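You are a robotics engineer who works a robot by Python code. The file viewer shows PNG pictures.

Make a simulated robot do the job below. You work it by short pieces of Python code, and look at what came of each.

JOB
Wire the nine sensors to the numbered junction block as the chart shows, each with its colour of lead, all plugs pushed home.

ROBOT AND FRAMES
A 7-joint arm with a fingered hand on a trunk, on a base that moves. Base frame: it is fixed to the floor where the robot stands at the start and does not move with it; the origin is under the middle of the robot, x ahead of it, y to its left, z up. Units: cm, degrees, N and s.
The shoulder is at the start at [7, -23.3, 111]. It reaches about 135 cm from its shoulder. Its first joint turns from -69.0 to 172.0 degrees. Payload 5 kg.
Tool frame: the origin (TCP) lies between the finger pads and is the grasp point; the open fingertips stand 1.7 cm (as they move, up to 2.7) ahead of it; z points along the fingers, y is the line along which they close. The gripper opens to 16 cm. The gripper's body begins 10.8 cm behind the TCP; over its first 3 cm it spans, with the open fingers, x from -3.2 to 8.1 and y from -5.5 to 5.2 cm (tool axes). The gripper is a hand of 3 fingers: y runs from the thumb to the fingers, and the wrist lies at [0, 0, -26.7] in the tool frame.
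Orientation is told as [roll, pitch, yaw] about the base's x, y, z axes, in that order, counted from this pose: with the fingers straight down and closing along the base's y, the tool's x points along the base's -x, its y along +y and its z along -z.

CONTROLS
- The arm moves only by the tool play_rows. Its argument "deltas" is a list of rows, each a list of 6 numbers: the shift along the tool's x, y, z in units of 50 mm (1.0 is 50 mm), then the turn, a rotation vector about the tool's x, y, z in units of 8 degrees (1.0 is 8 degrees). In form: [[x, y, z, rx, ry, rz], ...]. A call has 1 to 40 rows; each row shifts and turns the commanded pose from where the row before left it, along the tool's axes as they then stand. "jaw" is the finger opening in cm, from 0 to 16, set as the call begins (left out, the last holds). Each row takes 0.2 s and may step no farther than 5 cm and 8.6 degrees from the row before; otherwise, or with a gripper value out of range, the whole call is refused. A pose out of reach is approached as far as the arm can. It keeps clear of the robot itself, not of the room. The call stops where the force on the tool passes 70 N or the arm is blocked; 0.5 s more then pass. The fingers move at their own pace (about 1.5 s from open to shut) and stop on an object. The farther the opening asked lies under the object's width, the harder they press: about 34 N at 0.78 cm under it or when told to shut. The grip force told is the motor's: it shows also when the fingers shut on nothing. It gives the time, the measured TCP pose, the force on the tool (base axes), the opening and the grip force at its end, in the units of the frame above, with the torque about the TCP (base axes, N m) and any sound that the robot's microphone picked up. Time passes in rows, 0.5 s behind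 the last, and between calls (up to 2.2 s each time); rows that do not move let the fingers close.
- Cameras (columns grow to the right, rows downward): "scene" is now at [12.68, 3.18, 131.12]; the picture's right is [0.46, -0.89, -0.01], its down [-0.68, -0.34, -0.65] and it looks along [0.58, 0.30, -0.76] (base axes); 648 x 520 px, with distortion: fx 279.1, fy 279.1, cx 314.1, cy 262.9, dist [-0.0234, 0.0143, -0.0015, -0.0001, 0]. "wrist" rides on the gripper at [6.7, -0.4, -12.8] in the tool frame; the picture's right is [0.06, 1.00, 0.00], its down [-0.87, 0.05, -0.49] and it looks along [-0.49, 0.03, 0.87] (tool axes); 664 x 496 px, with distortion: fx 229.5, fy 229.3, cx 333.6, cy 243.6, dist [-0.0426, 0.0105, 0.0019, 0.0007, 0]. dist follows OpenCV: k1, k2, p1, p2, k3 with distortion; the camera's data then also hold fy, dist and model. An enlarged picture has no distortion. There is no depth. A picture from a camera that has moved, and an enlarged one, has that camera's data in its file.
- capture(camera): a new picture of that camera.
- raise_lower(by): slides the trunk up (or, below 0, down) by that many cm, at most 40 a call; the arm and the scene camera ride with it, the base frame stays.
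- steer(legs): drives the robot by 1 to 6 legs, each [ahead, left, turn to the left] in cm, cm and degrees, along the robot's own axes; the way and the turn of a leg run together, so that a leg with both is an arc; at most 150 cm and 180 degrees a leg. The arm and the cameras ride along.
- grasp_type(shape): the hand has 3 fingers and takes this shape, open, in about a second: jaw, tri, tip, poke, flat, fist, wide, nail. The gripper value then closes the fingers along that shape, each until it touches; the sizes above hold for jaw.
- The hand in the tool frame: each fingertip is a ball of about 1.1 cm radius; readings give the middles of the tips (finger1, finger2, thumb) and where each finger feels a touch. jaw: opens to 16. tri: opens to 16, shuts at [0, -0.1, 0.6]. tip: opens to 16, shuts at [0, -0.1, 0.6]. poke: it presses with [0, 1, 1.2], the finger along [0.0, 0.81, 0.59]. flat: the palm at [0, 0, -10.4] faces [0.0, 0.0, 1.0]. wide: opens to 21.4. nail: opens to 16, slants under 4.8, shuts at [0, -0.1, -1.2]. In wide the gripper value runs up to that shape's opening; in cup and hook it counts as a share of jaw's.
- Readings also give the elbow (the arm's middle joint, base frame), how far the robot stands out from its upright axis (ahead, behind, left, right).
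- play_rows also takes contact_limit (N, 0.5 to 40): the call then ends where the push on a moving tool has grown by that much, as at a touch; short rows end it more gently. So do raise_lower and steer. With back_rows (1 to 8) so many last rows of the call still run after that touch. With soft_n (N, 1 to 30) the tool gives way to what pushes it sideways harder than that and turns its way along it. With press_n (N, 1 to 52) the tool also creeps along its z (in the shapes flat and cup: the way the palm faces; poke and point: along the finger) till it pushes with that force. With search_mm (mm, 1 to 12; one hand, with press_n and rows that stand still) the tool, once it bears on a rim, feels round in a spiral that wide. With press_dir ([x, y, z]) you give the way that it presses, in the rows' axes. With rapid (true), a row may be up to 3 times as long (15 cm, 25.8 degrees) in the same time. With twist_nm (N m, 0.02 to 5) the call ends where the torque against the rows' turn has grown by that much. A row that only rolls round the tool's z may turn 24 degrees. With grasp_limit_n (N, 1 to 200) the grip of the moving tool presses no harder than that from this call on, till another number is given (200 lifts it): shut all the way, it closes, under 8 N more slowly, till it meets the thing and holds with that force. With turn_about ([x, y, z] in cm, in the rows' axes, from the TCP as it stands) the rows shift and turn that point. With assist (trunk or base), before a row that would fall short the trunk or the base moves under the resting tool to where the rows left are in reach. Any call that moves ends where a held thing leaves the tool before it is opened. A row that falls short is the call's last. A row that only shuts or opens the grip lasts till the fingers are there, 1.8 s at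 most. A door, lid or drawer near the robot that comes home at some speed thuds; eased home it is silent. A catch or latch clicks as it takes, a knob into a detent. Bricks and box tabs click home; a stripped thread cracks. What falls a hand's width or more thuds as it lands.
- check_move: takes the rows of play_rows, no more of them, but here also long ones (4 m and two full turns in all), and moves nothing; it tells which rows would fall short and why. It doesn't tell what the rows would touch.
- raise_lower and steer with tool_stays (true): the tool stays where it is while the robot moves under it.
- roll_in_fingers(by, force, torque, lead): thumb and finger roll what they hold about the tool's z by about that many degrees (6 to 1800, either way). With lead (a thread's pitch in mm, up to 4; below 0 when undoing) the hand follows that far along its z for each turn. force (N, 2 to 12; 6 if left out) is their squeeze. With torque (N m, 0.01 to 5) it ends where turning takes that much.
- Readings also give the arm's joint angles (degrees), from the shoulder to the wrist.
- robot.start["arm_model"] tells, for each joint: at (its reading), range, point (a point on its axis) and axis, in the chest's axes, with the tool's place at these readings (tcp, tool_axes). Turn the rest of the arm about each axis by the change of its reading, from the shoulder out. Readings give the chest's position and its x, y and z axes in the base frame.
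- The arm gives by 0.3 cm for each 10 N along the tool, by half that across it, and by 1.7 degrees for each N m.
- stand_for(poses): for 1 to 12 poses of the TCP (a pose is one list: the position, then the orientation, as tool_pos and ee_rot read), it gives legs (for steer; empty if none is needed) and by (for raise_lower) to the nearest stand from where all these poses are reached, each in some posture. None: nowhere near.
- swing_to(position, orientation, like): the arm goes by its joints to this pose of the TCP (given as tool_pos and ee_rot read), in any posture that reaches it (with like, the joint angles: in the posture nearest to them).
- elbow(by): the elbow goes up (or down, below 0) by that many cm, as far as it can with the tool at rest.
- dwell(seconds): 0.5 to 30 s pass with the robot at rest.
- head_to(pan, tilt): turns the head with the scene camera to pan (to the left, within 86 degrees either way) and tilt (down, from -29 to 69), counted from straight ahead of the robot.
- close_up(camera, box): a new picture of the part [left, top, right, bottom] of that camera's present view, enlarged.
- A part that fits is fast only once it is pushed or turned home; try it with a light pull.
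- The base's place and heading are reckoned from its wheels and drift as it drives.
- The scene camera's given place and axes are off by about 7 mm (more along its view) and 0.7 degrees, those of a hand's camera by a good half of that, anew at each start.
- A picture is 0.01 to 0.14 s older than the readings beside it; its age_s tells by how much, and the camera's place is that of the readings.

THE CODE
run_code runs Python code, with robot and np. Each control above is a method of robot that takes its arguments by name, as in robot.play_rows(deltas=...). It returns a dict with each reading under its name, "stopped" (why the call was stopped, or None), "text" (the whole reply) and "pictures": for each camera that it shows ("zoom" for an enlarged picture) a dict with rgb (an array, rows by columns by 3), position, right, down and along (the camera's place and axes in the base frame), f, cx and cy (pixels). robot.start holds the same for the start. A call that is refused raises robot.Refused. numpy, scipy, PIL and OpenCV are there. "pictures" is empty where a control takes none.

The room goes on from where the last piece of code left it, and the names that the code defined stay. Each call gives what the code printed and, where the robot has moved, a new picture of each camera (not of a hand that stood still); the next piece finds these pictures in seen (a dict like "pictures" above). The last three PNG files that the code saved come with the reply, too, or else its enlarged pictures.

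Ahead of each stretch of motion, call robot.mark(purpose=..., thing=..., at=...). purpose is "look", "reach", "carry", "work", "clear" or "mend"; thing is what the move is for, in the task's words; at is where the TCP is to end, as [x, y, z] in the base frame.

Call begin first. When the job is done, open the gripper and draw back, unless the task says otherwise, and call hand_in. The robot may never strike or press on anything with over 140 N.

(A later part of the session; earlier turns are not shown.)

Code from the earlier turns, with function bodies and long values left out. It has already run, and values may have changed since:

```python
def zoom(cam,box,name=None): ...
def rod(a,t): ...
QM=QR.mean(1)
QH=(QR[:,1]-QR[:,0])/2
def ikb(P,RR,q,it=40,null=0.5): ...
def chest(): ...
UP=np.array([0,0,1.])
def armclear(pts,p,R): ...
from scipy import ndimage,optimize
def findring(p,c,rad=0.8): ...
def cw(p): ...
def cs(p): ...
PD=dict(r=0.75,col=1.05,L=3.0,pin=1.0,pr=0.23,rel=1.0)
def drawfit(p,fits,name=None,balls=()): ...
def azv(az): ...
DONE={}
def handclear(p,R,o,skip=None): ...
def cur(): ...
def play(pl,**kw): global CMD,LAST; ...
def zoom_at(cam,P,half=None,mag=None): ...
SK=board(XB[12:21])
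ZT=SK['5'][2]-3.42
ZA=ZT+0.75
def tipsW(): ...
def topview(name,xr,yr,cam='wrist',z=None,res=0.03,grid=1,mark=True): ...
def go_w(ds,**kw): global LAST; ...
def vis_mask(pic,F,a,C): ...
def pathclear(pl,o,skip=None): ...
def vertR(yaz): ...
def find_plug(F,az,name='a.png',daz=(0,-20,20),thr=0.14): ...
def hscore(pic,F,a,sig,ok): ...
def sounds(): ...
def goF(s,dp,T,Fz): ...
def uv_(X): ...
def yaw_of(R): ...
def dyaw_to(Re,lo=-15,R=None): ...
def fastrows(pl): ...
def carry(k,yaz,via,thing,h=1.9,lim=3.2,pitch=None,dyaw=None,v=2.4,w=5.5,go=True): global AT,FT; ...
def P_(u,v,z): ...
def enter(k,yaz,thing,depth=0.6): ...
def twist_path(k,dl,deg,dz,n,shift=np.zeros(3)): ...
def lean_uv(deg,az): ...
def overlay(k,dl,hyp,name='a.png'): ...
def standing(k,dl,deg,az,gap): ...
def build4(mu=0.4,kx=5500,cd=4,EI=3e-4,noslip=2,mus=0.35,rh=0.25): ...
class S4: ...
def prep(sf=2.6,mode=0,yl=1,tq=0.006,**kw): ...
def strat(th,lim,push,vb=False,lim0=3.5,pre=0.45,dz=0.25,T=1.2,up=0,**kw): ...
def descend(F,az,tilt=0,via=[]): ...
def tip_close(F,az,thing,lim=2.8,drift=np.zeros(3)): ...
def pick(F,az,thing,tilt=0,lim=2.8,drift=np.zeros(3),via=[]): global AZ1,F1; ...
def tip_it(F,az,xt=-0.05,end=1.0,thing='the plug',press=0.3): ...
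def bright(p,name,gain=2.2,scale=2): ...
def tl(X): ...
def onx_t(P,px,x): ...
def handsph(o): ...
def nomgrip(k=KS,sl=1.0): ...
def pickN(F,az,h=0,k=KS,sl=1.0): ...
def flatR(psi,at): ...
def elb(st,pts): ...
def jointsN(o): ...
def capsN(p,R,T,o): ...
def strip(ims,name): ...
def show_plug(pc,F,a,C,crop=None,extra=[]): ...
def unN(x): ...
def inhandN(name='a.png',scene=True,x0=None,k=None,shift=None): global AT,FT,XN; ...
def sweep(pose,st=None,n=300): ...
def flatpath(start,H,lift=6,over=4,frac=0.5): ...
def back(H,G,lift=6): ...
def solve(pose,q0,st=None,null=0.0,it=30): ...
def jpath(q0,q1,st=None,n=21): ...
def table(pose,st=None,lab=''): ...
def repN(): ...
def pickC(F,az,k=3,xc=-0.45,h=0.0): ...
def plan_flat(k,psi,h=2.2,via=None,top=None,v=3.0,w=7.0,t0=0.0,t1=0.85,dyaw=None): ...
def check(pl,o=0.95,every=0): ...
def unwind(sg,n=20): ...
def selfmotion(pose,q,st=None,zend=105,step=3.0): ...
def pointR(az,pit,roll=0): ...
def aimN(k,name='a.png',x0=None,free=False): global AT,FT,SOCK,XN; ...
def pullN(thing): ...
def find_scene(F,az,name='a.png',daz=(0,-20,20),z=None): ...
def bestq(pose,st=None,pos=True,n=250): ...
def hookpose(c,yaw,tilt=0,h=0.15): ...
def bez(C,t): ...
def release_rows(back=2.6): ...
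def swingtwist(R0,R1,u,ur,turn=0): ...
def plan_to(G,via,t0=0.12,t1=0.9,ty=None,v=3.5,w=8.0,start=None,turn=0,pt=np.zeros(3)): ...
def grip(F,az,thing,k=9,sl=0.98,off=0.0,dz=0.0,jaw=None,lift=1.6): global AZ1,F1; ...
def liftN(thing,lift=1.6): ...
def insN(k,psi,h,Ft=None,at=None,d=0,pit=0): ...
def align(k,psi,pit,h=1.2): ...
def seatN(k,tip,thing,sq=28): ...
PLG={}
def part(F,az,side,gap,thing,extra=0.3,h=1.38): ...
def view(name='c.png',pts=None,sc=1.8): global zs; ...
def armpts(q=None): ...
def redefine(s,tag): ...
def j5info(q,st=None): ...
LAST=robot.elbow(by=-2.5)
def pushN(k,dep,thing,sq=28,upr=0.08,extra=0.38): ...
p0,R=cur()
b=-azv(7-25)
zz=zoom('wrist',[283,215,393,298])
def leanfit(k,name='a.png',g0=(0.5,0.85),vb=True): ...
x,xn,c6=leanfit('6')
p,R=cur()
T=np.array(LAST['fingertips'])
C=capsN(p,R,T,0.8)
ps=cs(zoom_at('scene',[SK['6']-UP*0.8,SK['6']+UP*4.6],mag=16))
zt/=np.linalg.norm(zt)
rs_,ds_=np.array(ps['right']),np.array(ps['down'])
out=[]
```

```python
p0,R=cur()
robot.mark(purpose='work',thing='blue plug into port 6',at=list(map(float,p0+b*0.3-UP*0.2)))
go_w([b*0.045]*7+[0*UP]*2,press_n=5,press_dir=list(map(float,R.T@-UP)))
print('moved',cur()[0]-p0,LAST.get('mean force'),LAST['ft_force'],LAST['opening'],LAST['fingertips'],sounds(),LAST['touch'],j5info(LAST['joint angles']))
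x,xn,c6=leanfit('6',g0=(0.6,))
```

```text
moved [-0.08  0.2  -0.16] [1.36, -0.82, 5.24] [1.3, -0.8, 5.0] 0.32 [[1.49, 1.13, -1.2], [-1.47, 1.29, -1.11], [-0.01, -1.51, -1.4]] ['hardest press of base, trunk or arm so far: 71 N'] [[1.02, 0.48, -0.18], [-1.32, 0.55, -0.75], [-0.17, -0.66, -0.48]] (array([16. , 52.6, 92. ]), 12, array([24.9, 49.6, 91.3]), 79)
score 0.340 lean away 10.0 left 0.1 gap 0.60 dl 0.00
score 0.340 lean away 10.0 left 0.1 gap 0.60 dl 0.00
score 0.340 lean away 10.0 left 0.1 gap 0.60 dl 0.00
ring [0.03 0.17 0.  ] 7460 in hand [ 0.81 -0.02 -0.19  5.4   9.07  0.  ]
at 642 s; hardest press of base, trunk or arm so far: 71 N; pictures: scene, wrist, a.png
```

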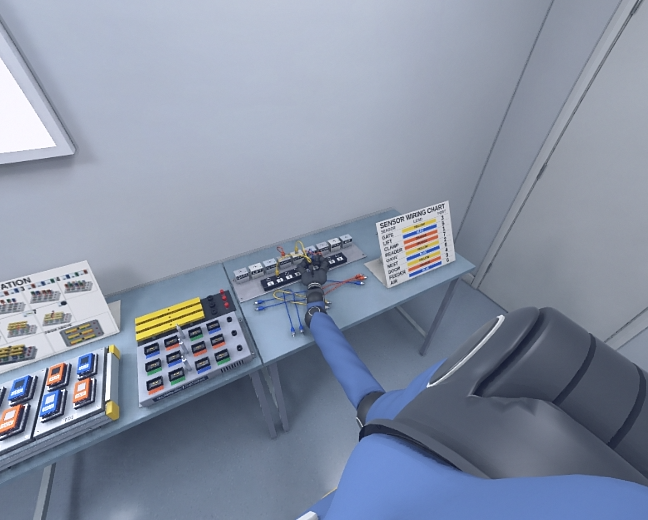

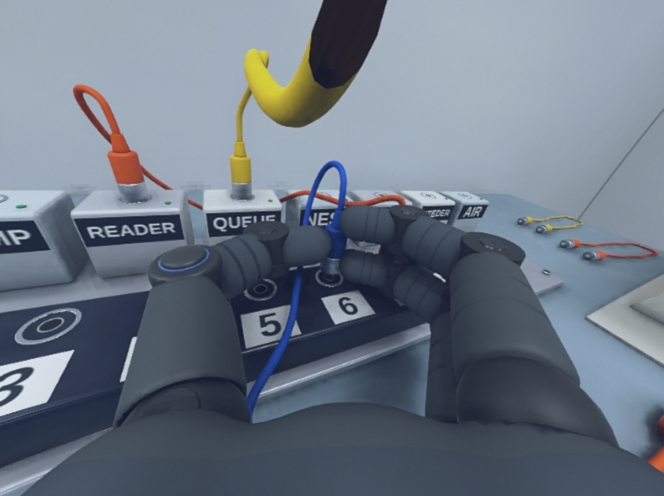

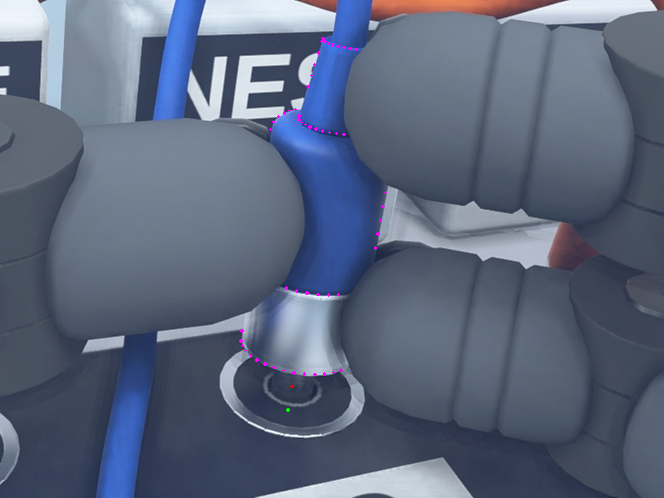

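```python
p0,R=cur()
go_w([b*0.05]*6+[0*UP]*2,press_n=4.5,press_dir=list(map(float,R.T@-UP)),grasp_limit_n=13)
print('moved',cur()[0]-p0,LAST.get('mean force'),LAST['ft_force'],LAST['opening'],LAST['fingertips'],sounds(),LAST['touch'],j5info(LAST['joint angles']))
x,xn,c6=leanfit('6',g0=(0.45,))
```

```text
moved [-0.33  0.04  0.03] [2.92, -0.6, 4.23] [1.9, -0.9, 3.4] 0.29 [[1.49, 1.13, -1.2], [-1.47, 1.29, -1.11], [-0.01, -1.51, -1.4]] ['hardest press of base, trunk or arm so far: 71 N'] [[1.08, 0.43, -0.23], [-1.08, 0.59, -0.37], [-0.27, -0.83, -0.3]] (array([15.7, 52.7, 91.9]), 12, array([24.6, 49.7, 91.2]), 79)
score 0.327 lean away 6.0 left 1.0 gap 0.56 dl 0.02
score 0.327 lean away 5.9 left 1.0 gap 0.57 dl 0.02
score 0.318 lean away 5.9 left 1.3 gap 0.56 dl 0.01
ring [0.03 0.04 0.  ] 5491 in hand [ 0.86 -0.01 -0.02  4.42  5.11  0.  ]
at 643 s; hardest press of base, trunk or arm so far: 71 N; pictures: scene, wrist, a.png
```

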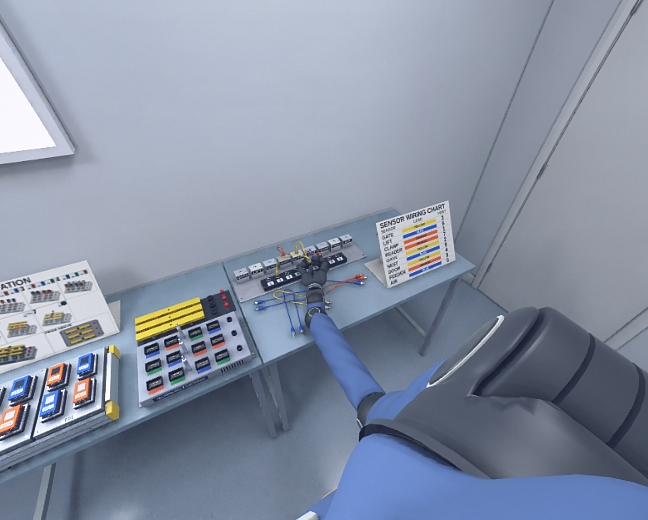

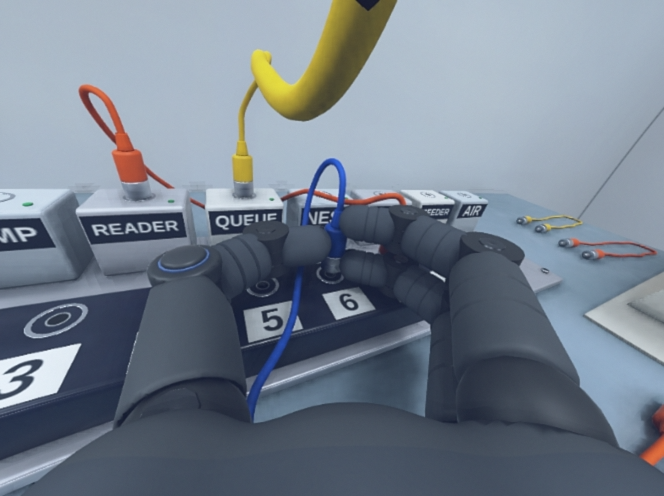

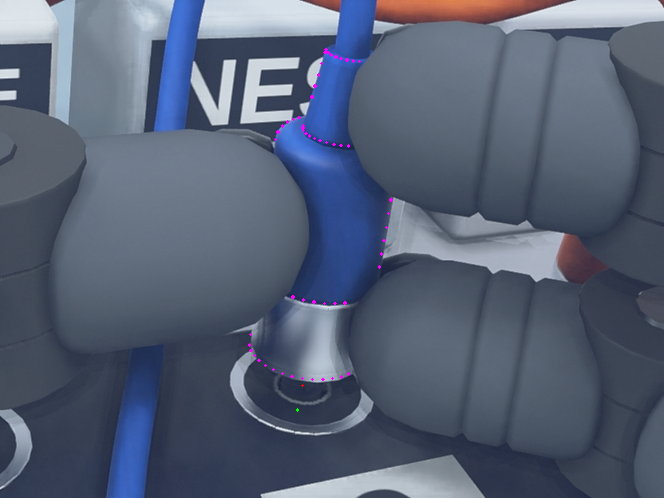

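```python
p,R=cur()
for o in (0.8,1.3,1.6):
    print(o,handclear(p,R,o),handclear(p-b*0.45+UP*0.25,R,o)['plugs'])
```

```text
0.8 {'table': 1.71, 'wall': 24.28, 'sens': 4.53, 'block': 0.65, 'chart': 23.43, 'plugs': 1.26} 0.78
1.3 {'table': 1.71, 'wall': 24.2, 'sens': 4.45, 'block': 0.68, 'chart': 23.25, 'plugs': 1.33} 0.84
1.6 {'table': 1.71, 'wall': 24.15, 'sens': 4.4, 'block': 0.69, 'chart': 23.14, 'plugs': 1.37} 0.89
at 643 s; hardest press of base, trunk or arm so far: 71 N; pictures: none, as the robot has not moved
```

```python
p0,R=cur()
robot.mark(purpose='mend',thing='take a deeper grip on the blue plug in port 6',at=list(map(float,p0-b*0.5+UP*0.3)))
go_w([-b*0.1,-b*0.05+UP*0.02,-b*0.1+UP*0.08,-b*0.15+UP*0.1,-b*0.1+UP*0.1],jaw=1.3)
print('moved',cur()[0]-p0,LAST['ft_force'],LAST['opening'],LAST['fingertips'],sounds(),LAST.get('touch'))
x,xn,c6=leanfit('6',g0=(0.55,))
```

```text
moved [ 0.41 -0.11  0.01] [0.4, -0.9, 0.0] 1.24 [[1.45, 1.7, -1.05], [-1.48, 1.65, -1.08], [-0.01, -1.86, -1.35]] ['hardest press of base, trunk or arm so far: 71 N'] None
score 0.564 lean away 8.0 left -1.6 gap 0.56 dl 0.00
score 0.562 lean away 8.1 left -1.5 gap 0.57 dl -0.00
score 0.550 lean away 7.8 left -1.6 gap 0.57 dl 0.00
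ring [0.01 0.14 0.  ] 6478 in hand [ 0.96  0.07 -0.39  6.99  7.16  0.  ]
at 646 s; hardest press of base, trunk or arm so far: 71 N; pictures: scene, wrist, a.png
```

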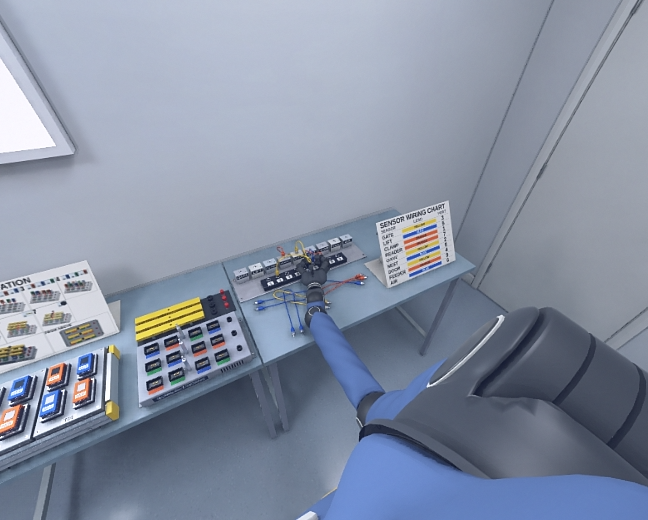

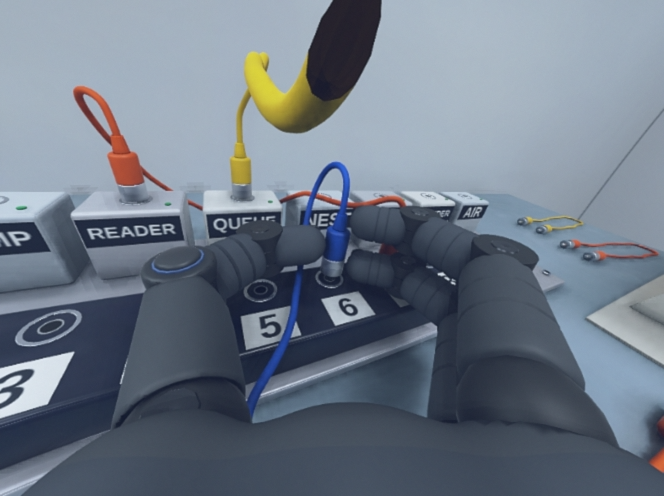

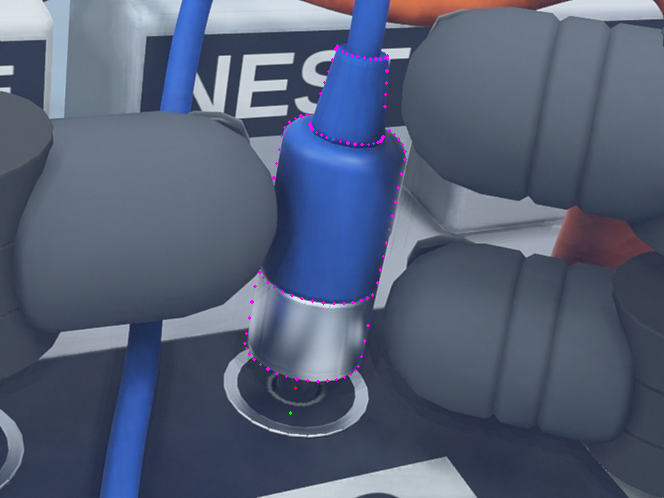

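```python
p0,R=cur()
go_w([-b*0.25+UP*0.05,-b*0.25+UP*0.05],)
go_w([0*UP]*3,jaw=0,grasp_limit_n=12)
print('closed',cur()[0]-p0,LAST.get('mean force'),LAST['opening'],LAST['fingertips'],sounds(),LAST.get('touch'))
x,xn,c6=leanfit('6',g0=(0.55,))
```

```text
closed [ 0.41 -0.11  0.27] [0.2, -0.11, 0.59] 0.75 [[1.46, 1.34, -1.22], [-1.41, 1.58, -1.07], [0.03, -1.57, -1.27]] ['hardest press of base, trunk or arm so far: 71 N'] [[1.35, 0.45, -1.14], [-1.42, 0.72, -1.28], [-0.05, -0.72, -1.25]]
score 0.454 lean away 7.8 left -0.5 gap 0.55 dl -0.00
score 0.454 lean away 7.8 left -0.5 gap 0.56 dl -0.00
score 0.454 lean away 7.8 left -0.5 gap 0.56 dl -0.00
ring [-0.09  0.11  0.  ] 6762 in hand [ 1.28  0.1  -0.87  6.01  6.89  0.  ]
at 648 s; hardest press of base, trunk or arm so far: 71 N; pictures: scene, wrist, a.png
```

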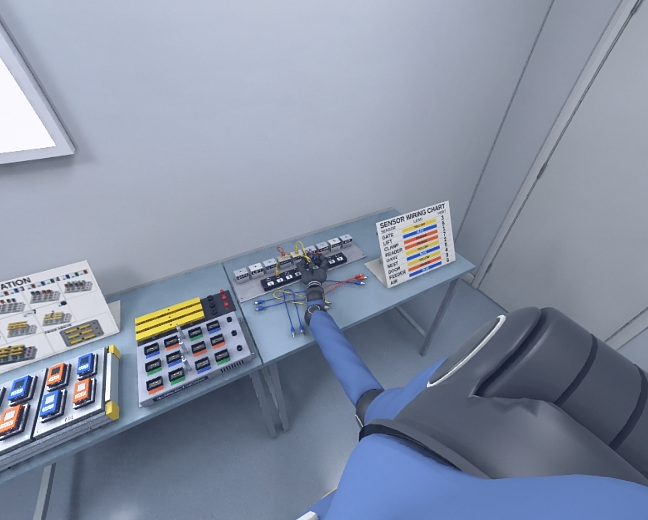

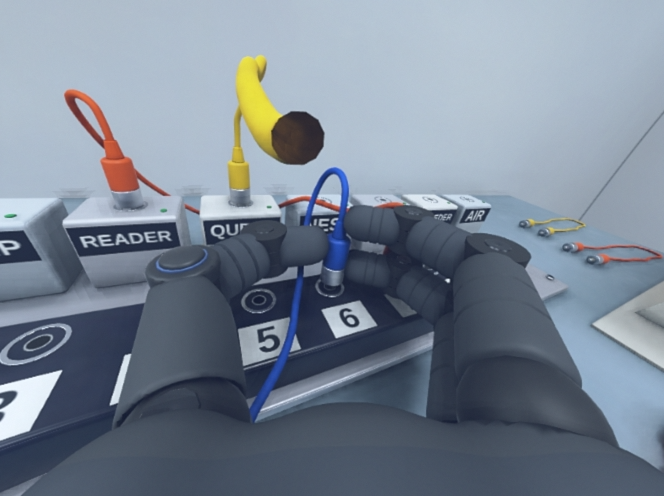

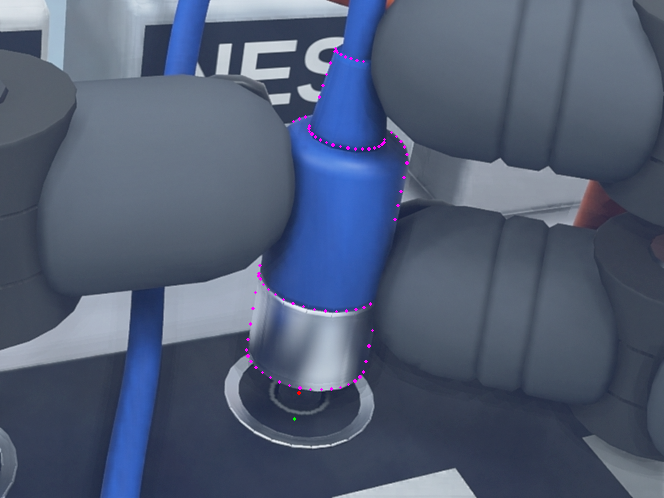

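```python
p0,R=cur()
robot.mark(purpose='work',thing='blue plug into port 6',at=list(map(float,p0+b*0.4-UP*0.48)))
go_w([b*0.08]*5+[0*UP],press_n=4,press_dir=list(map(float,R.T@-UP)))
print('moved',cur()[0]-p0,LAST['ft_force'],LAST['opening'],sounds(),LAST['touch'],j5info(LAST['joint angles']))
x,xn,c6=leanfit('6',g0=(0.5,))
if abs(x[0])<4.5 and abs(x[1])<3:
    FT,AT=unN(xn);ok=pushN('6',0.95-x[2],'blue plug into port 6',upr=0.1,extra=0.45);print(ok,sounds(),j5info(LAST['joint angles']))
```

```text
moved [-0.22 -0.17 -0.03] [2.6, 0.3, 3.9] 0.73 ['hardest press of base, trunk or arm so far: 71 N'] [[1.49, 0.46, -1.13], [-1.46, 0.69, -1.2], [-0.06, -0.72, -1.16]] (array([16.3, 52.3, 92.1]), 12, array([25.2, 49.4, 91.4]), 79)
score 0.458 lean away 4.1 left -0.5 gap 0.50 dl 0.01
score 0.458 lean away 4.1 left -0.5 gap 0.50 dl 0.01
score 0.458 lean away 4.1 left -0.5 gap 0.50 dl 0.01
ring [-0.03 -0.15  0.  ] 7852 in hand [ 1.28  0.09 -0.79  5.91  3.36  0.  ]
pushed: depth 1.04 [2.02, -0.66, 8.56] None ['heard: snap', 'hardest press of base, trunk or arm so far: 71 N'] [[1.4, 0.45, -1.21], [-1.39, 0.66, -1.1], [-0.13, -0.7, -1.19]]
pull [1.69, -0.51, 0.05] rose -0.0 None ['hardest press of base, trunk or arm so far: 71 N']
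False ['hardest press of base, trunk or arm so far: 71 N'] (array([16.4, 52.6, 91.5]), 12, array([25.3, 49.6, 90.7]), 79)
at 652 s; hardest press of base, trunk or arm so far: 71 N; pictures: scene, wrist, a.png, b.png
```

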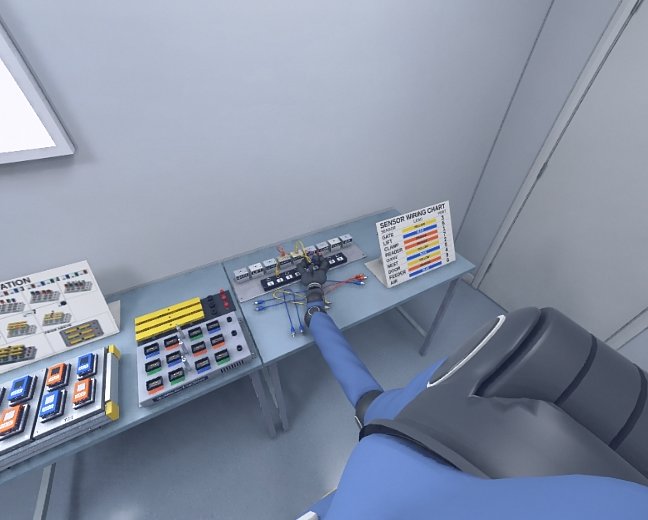

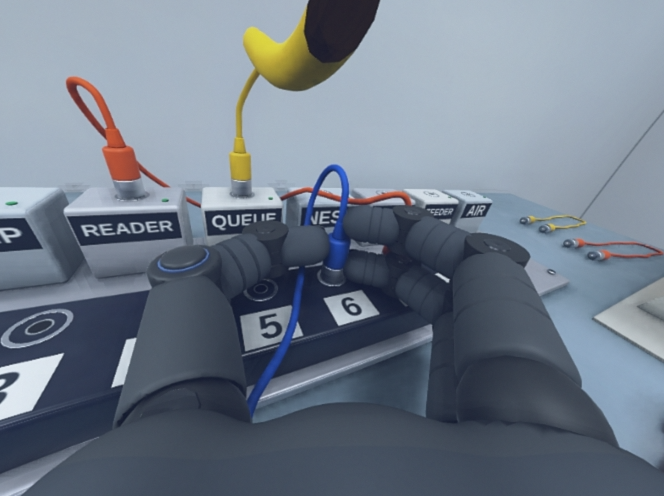

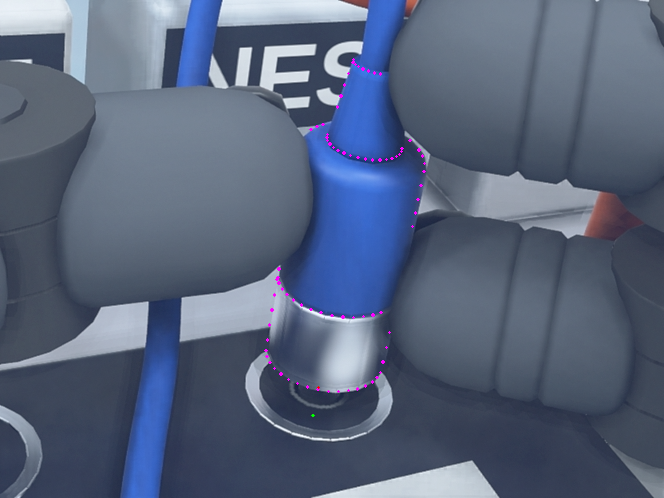

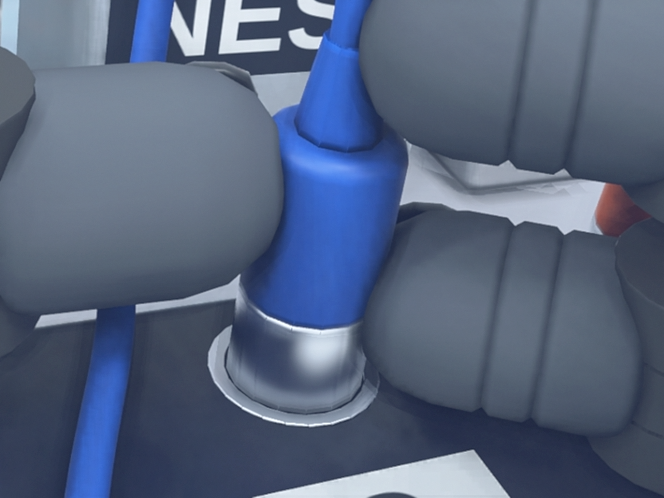

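```python
def pullN(thing):
    p,R=cur();f0=LAST.get('mean force',LAST['ft_force'])[2];d=0.33+max(f0,0)*0.042
    robot.mark(purpose='work',thing='light pull on '+thing,at=list(map(float,p+UP*0.1)))
    go_w([UP*d*0.4,UP*d*0.35,UP*d*0.25,0*UP,0*UP]);f=LAST.get('mean force',LAST['ft_force']);print('pull',f,'rose %.2f'%(cur()[0][2]-p[2]),LAST['stopped'],sounds());return f[2]
f=pullN('blue plug in port 6')
if f<-1.8: DONE['6']='b'
zz=zoom('wrist',[283,215,393,298]);bright(zz,'b.png',1.2,1.0)
print(DONE,PLG)
view()
```

```text
pull [3.28, -0.65, -2.12] rose 0.03 None ['hardest press of base, trunk or arm so far: 71 N']
{'READER': 'o', '7': 'o', 'QUEUE': 'y', '2': 'y', '6': 'b'} {'bB1': (array([34.55, 72.58, 84.75]), np.float64(85.98345460754688)), 'bB2': (array([37.91, 72.08, 84.75]), np.float64(87.18568306215188)), 'bA1': (array([17.03, 61.35, 84.75]), np.float64(172.10743658748316)), 'bA2': (array([16.74, 57.87, 84.75]), np.float64(171.95571586610745)), 'yF1': (array([24.78, 43.84, 84.75]), np.float64(-119.79468551857067)), 'yF2': (array([26.99, 42.35, 84.75]), np.float64(-128.54519253796883)), 'bC1': (array([21.06, 31.96, 84.75]), np.float64(-135.31384655387492)), 'oF2': (array([37.42, 21.45, 84.75]), np.float64(-83.59612768310465))}
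at 653 s; hardest press of base, trunk or arm so far: 71 N; pictures: scene, wrist, b.png, c.png
```

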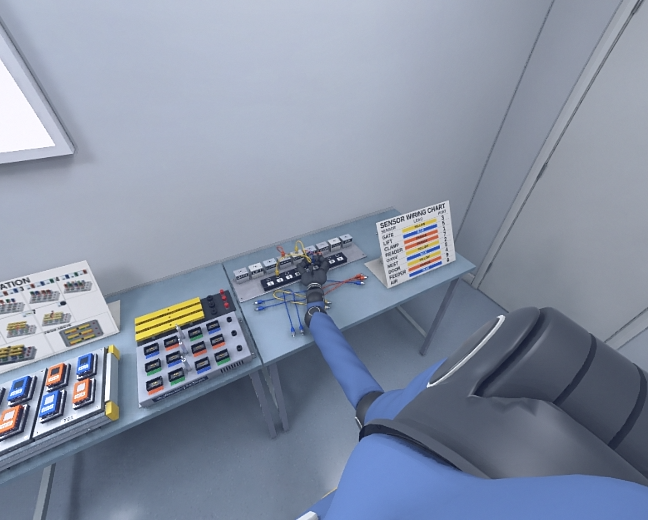

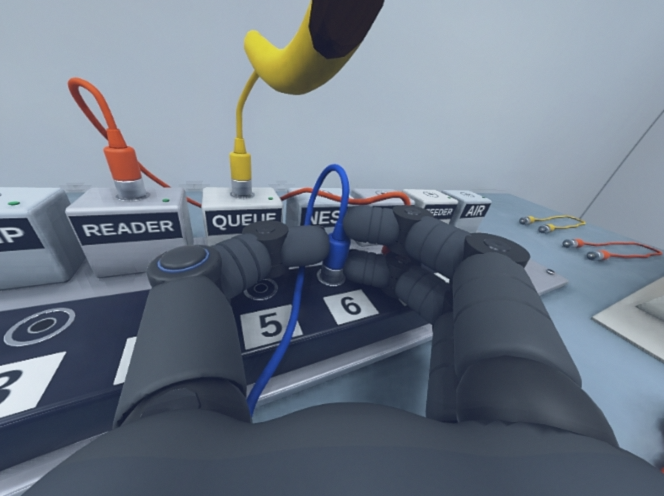

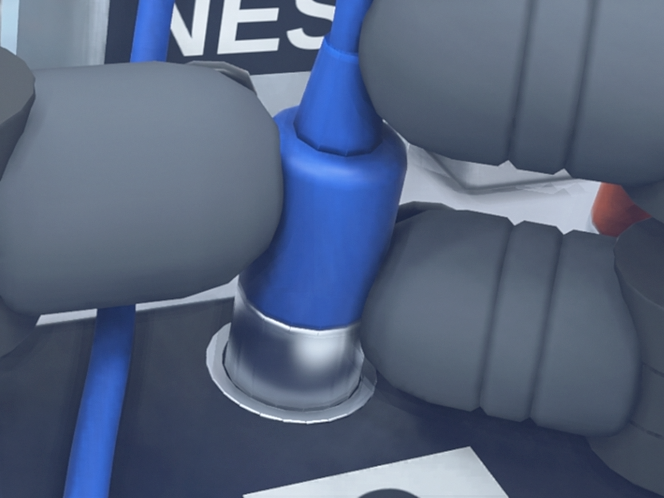

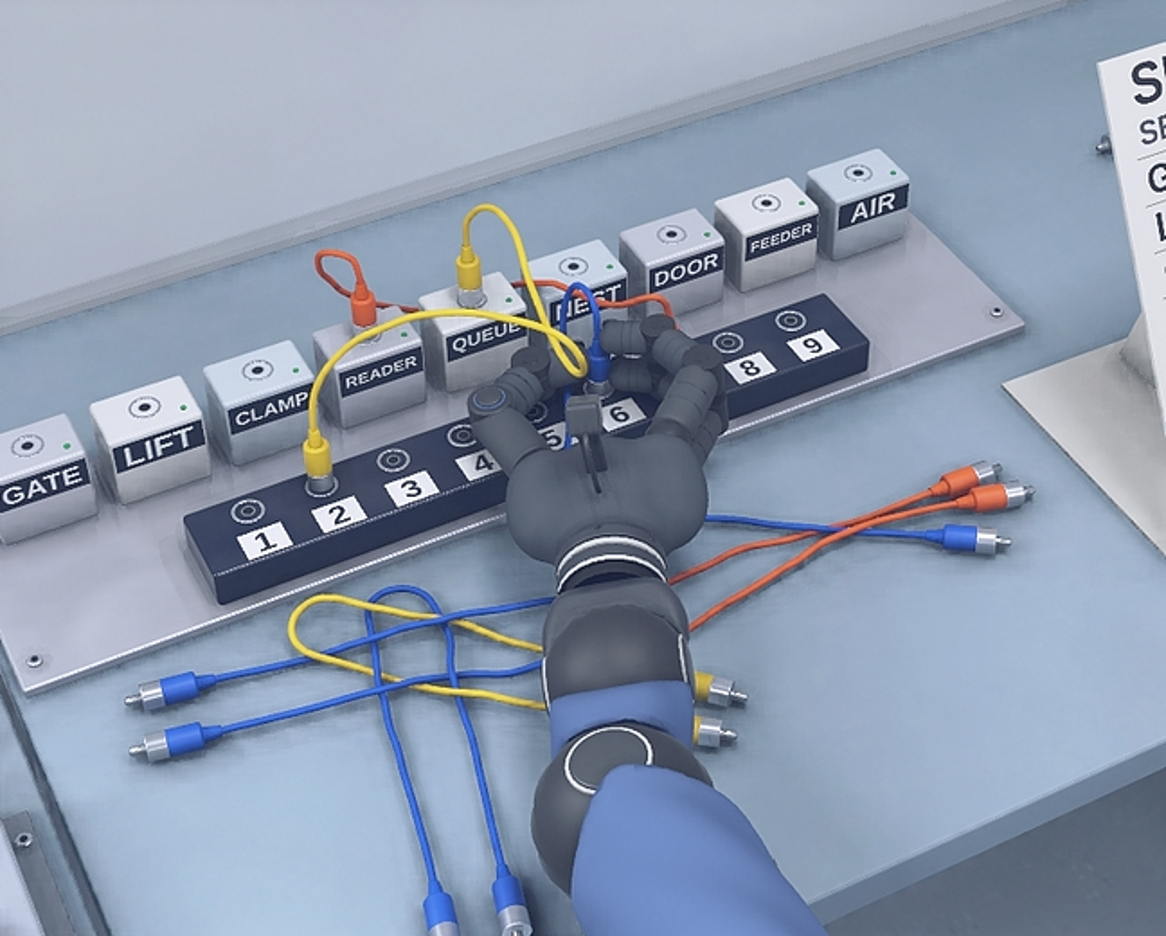

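```python
COL='o';Fo1,ao1,pz=find_scene([34.3,20.0,ZA],272,'a.png')
Fo2,ao2,pz=find_scene([37.4,21.4,ZA],276,None)
COL='b';Fb2,ab2,pz=find_scene([31,22,ZA],250,None)
drawfit(pz,[(Fo1,azv(ao1)),(Fo2,azv(ao2)),(Fb2,azv(ab2))],'a.png')
topview('b.png',(18,50),(10,50),cam='scene',res=0.04,grid=5,mark=False)
g=pickN(Fo1,ao1,h=0,k=8);table(g,lab='pick');print(bestq(g))
for k,psi in (('FEEDER',0),('FEEDER',-10),('AIR',-15)):
    H=insN(k,psi,0.08,*nomgrip());print(k,psi,bestq(H),handclear(*H,0.9))
```

```text
plug [35.3  20.45 84.75] az -94.8 score 0.27 uv [-25.5 -23.4]
plug [37.47 21.44 84.75] az -84.3 score 0.23 uv [-23.3 -22.7]
plug [32.2  23.74 84.75] az -117.2 score 0.31 uv [-28.2 -19.8]
pick 20:6/8/z148 40:32/8/z144 60:28/8/z142 80:17/8/z137 100:9/8/z131 120:4/8/z126 140:1/8/z120 160:22/8/z113 180:22/8/z113 200:1/8/z121 220:3/8/z125
(22, 8, 182, array([ 29.,  28.,  44.,  52., -60., -92.,  27.]), array([-10.,  39., 113.]))
FEEDER 0 (21, 8, 102, array([ 30.,  42., -39.,  30.,  26.,  24., 150.]), array([ -9.,  32., 118.])) {'table': 3.37, 'wall': 16.97, 'sens': 0.18, 'block': 1.03, 'chart': 3.66, 'plugs': 4.22}
FEEDER -10 (27, 12, 108, array([ 27.,  41., -33.,  37.,  29.,  12., 145.]), array([-10.,  32., 117.])) {'table': 3.37, 'wall': 16.58, 'sens': 0.18, 'block': 1.03, 'chart': 7.89, 'plugs': 3.87}
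AIR -15 (22, 8, 111, array([ 32.,  39., -32.,  24.,  29.,  16., 146.]), array([ -7.,  35., 118.])) {'table': 3.37, 'wall': 16.19, 'sens': 0.03, 'block': 1.03, 'chart': 3.8, 'plugs': 9.97}
at 653 s; hardest press of base, trunk or arm so far: 71 N; pictures: a.png, b.png
```

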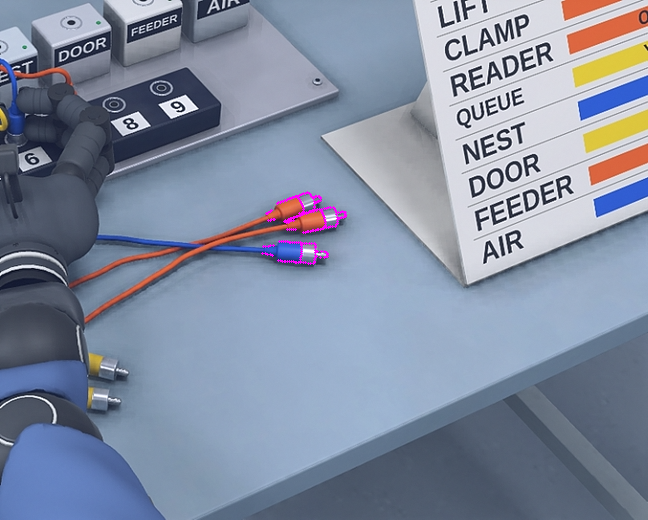

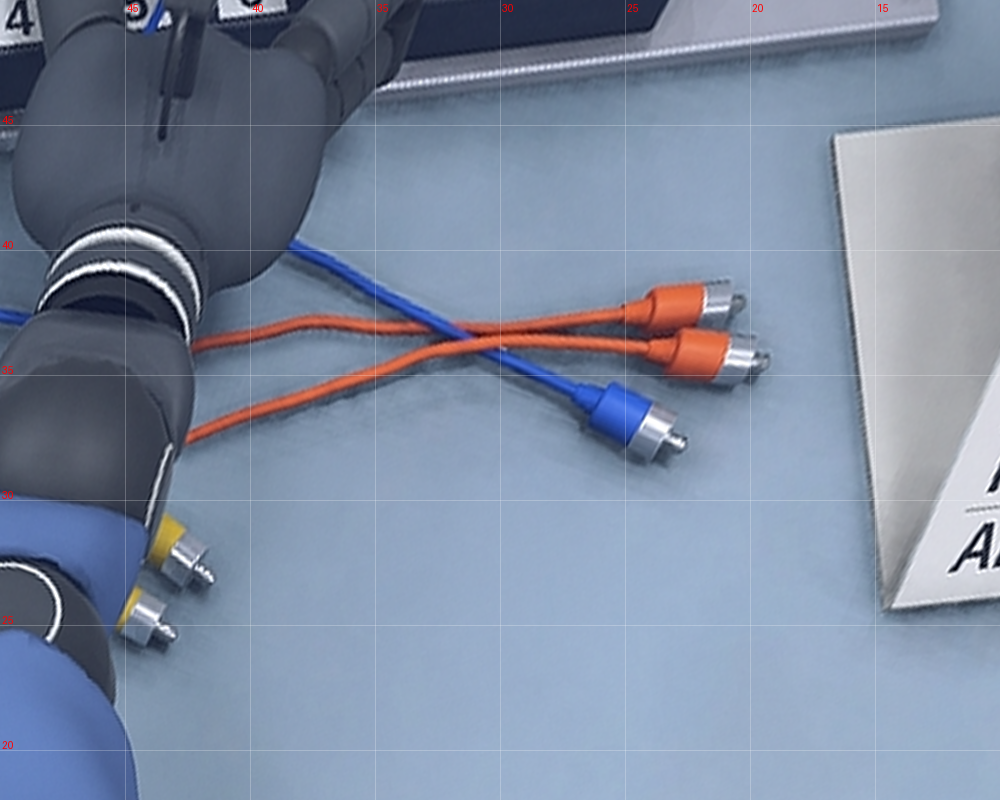

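```python
def armlow(pl,q=None,null=0.3,vb=False):
    cp,ca=chest();q=np.array(LAST['joint angles'] if q is None else q,float);lo=99;mm=99;cm=99;em=0
    for p,R in pl:
        qq,e,pts=ikb((ca.T@(p-cp))[None],(ca.T@R)[None],q[None],it=9,null=null);q=qq[0];pts=pts[0]@ca.T+cp;em=max(em,e[0])
        if uv_(pts[4])[0]>-49: lo=min(lo,pts[4,2])
        m=QH-np.abs(q-QM)
        if m.min()<mm: mm=m.min();mj=int(m.argmin())+1
        cm=min(cm,min(armclear(pts,p,R)[0]))
    print('j5 low %.1f margin %.0f(j%d) chart %.1f err %.1f q %s elbow %s'%(lo,mm,mj,cm,em,q.round(0),pts[3].round(0)));return q
PLG.pop('bC1',None);PLG.update(oF1=(Fo1,ao1),oF2=(Fo2,ao2),bC2=(Fb2,ab2))
# hover: finger2 in front of the rear orange plug's face
Rv=vertR(ao2+90+0)
def tips_at(o): return np.array([[1.5,1.1+o/2,0.6],[-1.5,1.1+o/2,0.6],[0,-1.2-o/2,0.5]])
T8=tips_at(8);tgt=Fo2+azv(ao2)*1.4;tgt[2]=ZT+5.0
G=(tgt-Rv@T8[1],Rv);print(G[0],bestq(G))
p,R=cur();zb=R[:,2]*[1,1,0]
rl=[(p,R),(p+UP*0.02,R),(p+UP*0.15-zb*0.2,R),(p+UP*0.6-zb*1.3,R),(p+UP*1.3-zb*3.0,R)]
print([handclear(*x,2.5,skip='6')['plugs'] for x in rl])
pl=plan_to(G,[rl[-1][0]-zb*10+UP*2,np.array([31,36,102.]),G[0]+UP*7],t0=0.15,t1=0.92,start=rl[-1],v=3.5,w=7.5)
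print(len(pl),pathclear(pl,8));armlow(rl+pl[1:]);ok=check(rl+pl[1:],o=2.5,every=3)
```

```text
[32.38 21.03 89.6 ] (10, 12, 191, array([  28.,   21.,   53.,   67.,  -46., -105.,    4.]), array([-11.,  44., 110.]))
[0.86, 0.86, 1.06, 2.1, 3.72]
24 {'table': 2.67, 'wall': 25.2, 'sens': 5.49, 'block': 1.7, 'chart': 2.5, 'plugs': 3.23}
j5 low 91.3 margin 6(j6) chart 6.4 err 0.0 q [  29.   21.   54.   66.  -52. -105.    9.] elbow [-10.  44. 111.]
27 rows {'table': 1.37, 'wall': 23.41, 'sens': 3.66, 'block': 0.4, 'chart': 2.5, 'plugs': 0.6} | every row is in reach
0 [51.  41.4 90. ] [13. 12. 14. 66. 21.  5. 95.] e0.0 elb [-25.  51. 102.] ([64.6, 39.5, 34.8, 31.0], 34.4)
3 [49.7 41.7 90.6] [11. 11. 13. 69. 22.  3. 95.] e0.0 elb [-26.  51. 101.] ([65.5, 40.2, 35.4, 31.0], 35.5)
6 [43.3 43.2 92.6] [ 4.  9. 13. 81. 24. -1. 94.] e0.0 elb [-33.  50.  99.] ([70.4, 43.9, 38.3, 31.5], 41.8)
9 [37.8 41.9 95.2] [ -3.  13.  11.  95.  25. -21.  82.] e0.0 elb [-38.  45. 100.] ([72.4, 45.8, 40.0, 30.5], 47.1)
12 [35.1 39.  97.1] [ -6.  20.  11. 103.  20. -44.  72.] e0.0 elb [-38.  38. 102.] ([70.2, 44.4, 39.6, 28.4], 49.4)
15 [33.4 35.1 98.4] [ -5.  25.  19. 106.  -6. -62.  73.] e0.0 elb [-36.  34. 104.] ([67.7, 40.5, 37.0, 25.1], 50.3)
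18 [32.5 30.6 98.5] [  6.  18.  38. 101. -47. -76.  70.] e0.0 elb [-28.  42. 102.] ([63.2, 35.1, 32.4, 20.7], 49.9)
21 [32.2 26.3 97.3] [ 24.  12.  56.  90. -65. -95.  47.] e0.0 elb [-16.  51. 106.] ([59.4, 28.8, 26.2, 15.7], 48.6)
24 [32.3 22.9 94.8] [  30.   16.   59.   78.  -59. -107.   21.] e0.0 elb [-11.  49. 109.] ([56.0, 22.7, 19.0, 10.5], 46.6)
27 [32.4 21.  89.6] [  29.   21.   54.   66.  -52. -105.    9.] e0.0 elb [-10.  44. 111.] ([53.5, 17.6, 12.3, 6.4], 45.3)
at 653 s; hardest press of base, trunk or arm so far: 71 N; pictures: scene, wrist
```

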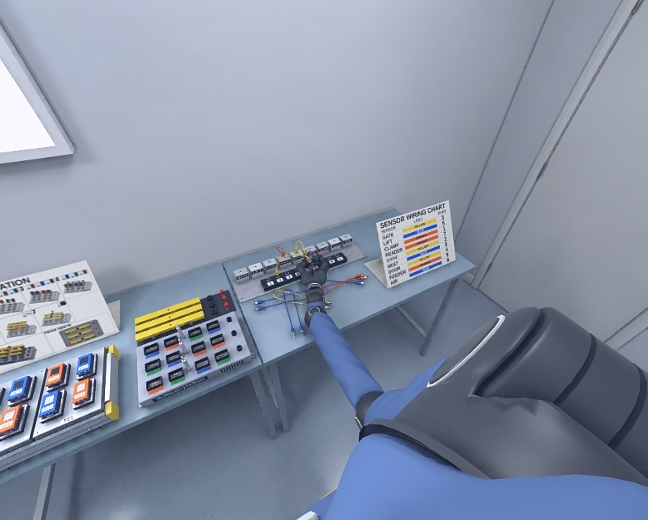

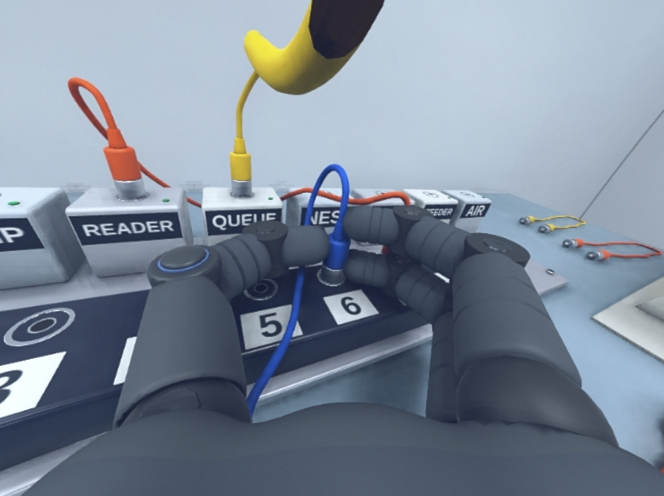

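```python
def thumbR(yaw,roll,tilt):
    R=vertR(yaw);return rod(R[:,1],np.radians(-tilt))@rod(R[:,0],np.radians(-roll))@R
Rv=thumbR(355,14,8);T6=tips_at(6.5);print((T6@Rv.T).round(1),(Rv@[0,0,-26.7]).round(1))
tgt=Fo2+azv(ao2)*1.7;tgt[2]=ZT+5.0
G=(tgt-Rv@T6[2],Rv);print(G[0],bestq(G))
pl=plan_to(G,[rl[-1][0]-zb*10+UP*2,np.array([32,36,102.]),G[0]+UP*7],t0=0.15,t1=0.92,start=rl[-1],v=3.5,w=7.5)
print(len(pl),pathclear(pl,6.5));q=armlow(rl+pl[1:]);ok=check(rl+pl[1:],o=2.5,every=4)
for d in ([0,0,-2.9],[-0.5,6,-2.9],[-4,3,-3.6],[-8,5,-3.6]):
    armlow([(G[0]+d,Rv)],q);print(handclear(G[0]+d,Rv,6.5))
```

```text
[[ 4.5  1.2  0.3]
 [ 4.2 -1.8  0.7]
 [-4.2  0.1 -1.5]] [-6.1  4.2 25.7]
[41.83 19.59 90.55] (20, 11, 157, array([ 25.,  38.,  24.,  58., -64., -73.,  52.]), array([-11.,  31., 116.]))
22 {'table': 2.67, 'wall': 25.45, 'sens': 5.76, 'block': 1.71, 'chart': 2.69, 'plugs': 3.22}
j5 low 91.3 margin 29(j5) chart 6.1 err 0.0 q [ 24.  33.  31.  61. -53. -80.  36.] elbow [-12.  35. 114.]
25 rows {'table': 1.37, 'wall': 23.41, 'sens': 3.66, 'block': 0.4, 'chart': 2.69, 'plugs': 0.6} | every row is in reach
0 [51.  41.4 90. ] [13. 12. 14. 66. 21.  5. 95.] e0.0 elb [-25.  51. 102.] ([64.6, 39.5, 34.8, 31.0], 34.4)
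4 [48.1 42.3 91.3] [ 9. 11. 13. 72. 22.  2. 95.] e0.0 elb [-28.  51. 101.] ([66.7, 41.2, 36.2, 31.1], 37.1)
8 [39.2 42.4 94.7] [ -1.  11.  11.  91.  25. -13.  86.] e0.0 elb [-37.  47.  99.] ([72.4, 45.6, 39.7, 30.9], 45.8)
12 [36.2 38.1 97.6] [ -5.  20.  10. 102.  23. -43.  68.] e0.0 elb [-37.  38. 102.] ([69.3, 44.0, 38.9, 27.5], 48.4)
16 [36.7 31.4 98.9] [ -2.  27.  20. 101.  -7. -64.  65.] e0.0 elb [-32.  33. 105.] ([64.2, 36.7, 33.0, 20.9], 47.0)
20 [39.3 24.5 97.6] [ 13.  26.  34.  87. -42. -77.  54.] e0.0 elb [-21.  37. 107.] ([56.6, 26.9, 23.3, 12.3], 42.9)
24 [41.7 19.8 92.2] [ 25.  32.  33.  63. -55. -82.  37.] e0.0 elb [-11.  36. 113.] ([51.3, 16.5, 12.8, 6.1], 38.5)
25 [41.8 19.6 90.5] [ 24.  33.  31.  61. -53. -80.  36.] e0.0 elb [-12.  35. 114.] ([51.4, 15.8, 11.6, 6.2], 38.4)
j5 low 99.0 margin 34(j5) chart 6.6 err 0.0 q [ 23.  34.  28.  59. -50. -76.  36.] elbow [-12.  34. 114.]
{'table': 2.47, 'wall': 28.75, 'sens': 9.72, 'block': 3.08, 'chart': 2.96, 'plugs': 14.21}
j5 low 99.0 margin 34(j5) chart 12.4 err 0.0 q [ 22.  29.  28.  65. -50. -80.  39.] elbow [-13.  37. 111.]
{'table': 2.47, 'wall': 28.51, 'sens': 9.46, 'block': 1.59, 'chart': 8.9, 'plugs': 8.54}
j5 low 99.0 margin 31(j5) chart 9.1 err 0.0 q [ 19.  29.  33.  68. -53. -80.  38.] elbow [-16.  36. 110.]
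{'table': 1.77, 'wall': 32.35, 'sens': 13.23, 'block': 3.49, 'chart': 5.75, 'plugs': 12.52}
j5 low 99.0 margin 26(j5) chart 11.3 err 0.0 q [ 16.  24.  38.  75. -58. -84.  40.] elbow [-19.  39. 107.]
{'table': 1.77, 'wall': 36.07, 'sens': 16.93, 'block': 6.63, 'chart': 7.7, 'plugs': 13.25}
at 653 s; hardest press of base, trunk or arm so far: 71 N; pictures: scene, wrist
```

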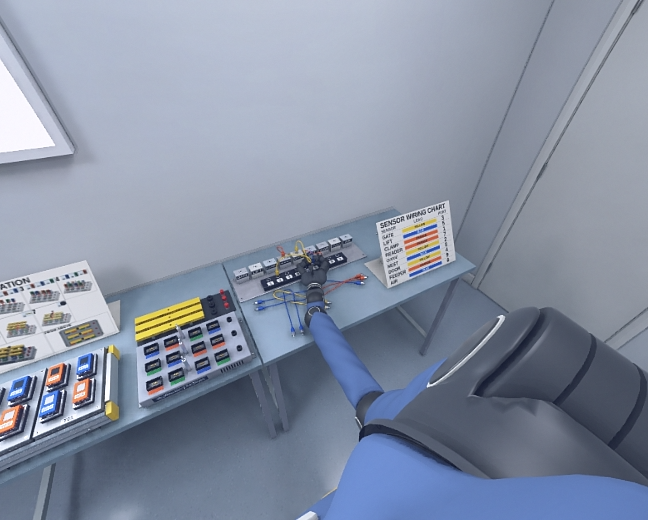

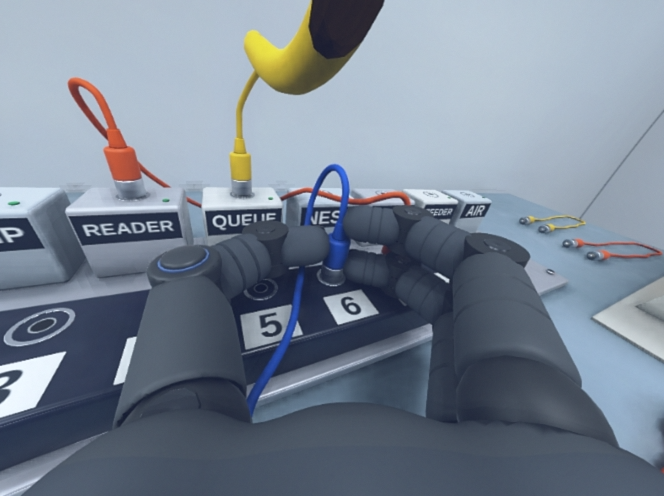

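```python
Rv=thumbR(355,14,12);G=(tgt-Rv@T6[2],Rv)
pl=plan_to(G,[rl[-1][0]-zb*10+UP*2,np.array([32,36,102.]),G[0]+UP*6+[0,2,0]],t0=0.15,t1=0.92,start=rl[-1],v=3.5,w=7.5)
print(pathclear(pl,6.5));q=armlow(rl+pl[1:])
robot.mark(purpose='clear',thing='blue plug in port 6',at=list(map(float,rl[-1][0])))
play(rl,jaw=2.5,grasp_limit_n=200,contact_limit=10)
if not LAST['stopped']:
    robot.mark(purpose='reach',thing='orange lead for FEEDER',at=list(map(float,G[0])))
    play(pl,jaw=6.5)
    COL='o';Fo2,ao2=find_plug(Fo2,ao2,'a.png',daz=(0,));Fo1,ao1=find_plug(Fo1,ao1,'a.png',daz=(0,));COL='b';Fb2,ab2=find_plug(Fb2,ab2,'a.png',daz=(0,))
    print(tipsW());topview('b.png',(24,48),(14,40),z=ZA,res=0.03,grid=2);view()
```

```text
{'table': 2.67, 'wall': 25.45, 'sens': 5.76, 'block': 1.71, 'chart': 3.66, 'plugs': 3.22}
j5 low 91.3 margin 30(j6) chart 7.2 err 0.0 q [ 23.  31.  29.  65. -41. -82.  27.] elbow [-13.  36. 112.]
t 656.3 stop None pos [48.17 42.18 91.75] err [ 0.05 -0.08  0.48] ang 0.2 F [-0.1, -0.3, 0.2] open 2.38 grip 0.0 q [9.0, 10.4, 13.8, 73.2, 21.8, 1.5, 93.8] elb [-28.32, 51.17, 100.54]
    torque: [0.0, 0.02, 0.0] | fingertips: [[1.44, 2.31, -1.29], [-1.51, 2.26, -1.09], [-0.08, -2.44, -1.28]] | joints allow a turn about the tool's z of: [120.0, -360.0] | hardest press of base, trunk or arm so far: 71 N
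t 661.0 stop None pos [42.1  19.67 90.94] err [ 0.25 -0.03  0.41] ang 0.2 F [0.2, 0.5, 0.1] open 6.39 grip 0.1 q [22.5, 29.8, 30.2, 67.1, -35.3, -84.2, 20.9] elb [-13.98, 36.95, 111.5]
    torque: [-0.01, 0.01, 0.0] | fingertips: [[1.49, 4.3, 0.09], [-1.53, 4.28, 0.11], [0.06, -4.37, 0.04]] | joints allow a turn about the tool's z of: [340.0, -270.0] | hardest press of base, trunk or arm so far: 71 N
plug [37.61 21.52 84.75] az -84.6 score 0.28 u -23.1
plug [35.41 20.57 84.75] az -95.5 score 0.25 u -25.4
plug [32.29 23.85 84.75] az -120.1 score 0.18 u -28.1
[[46.42 20.96 91.55]
 [46.15 18.01 92.16]
 [37.86 19.87 89.87]]
at 661 s; hardest press of base, trunk or arm so far: 71 N; pictures: scene, wrist, a.png, b.png, c.png
```

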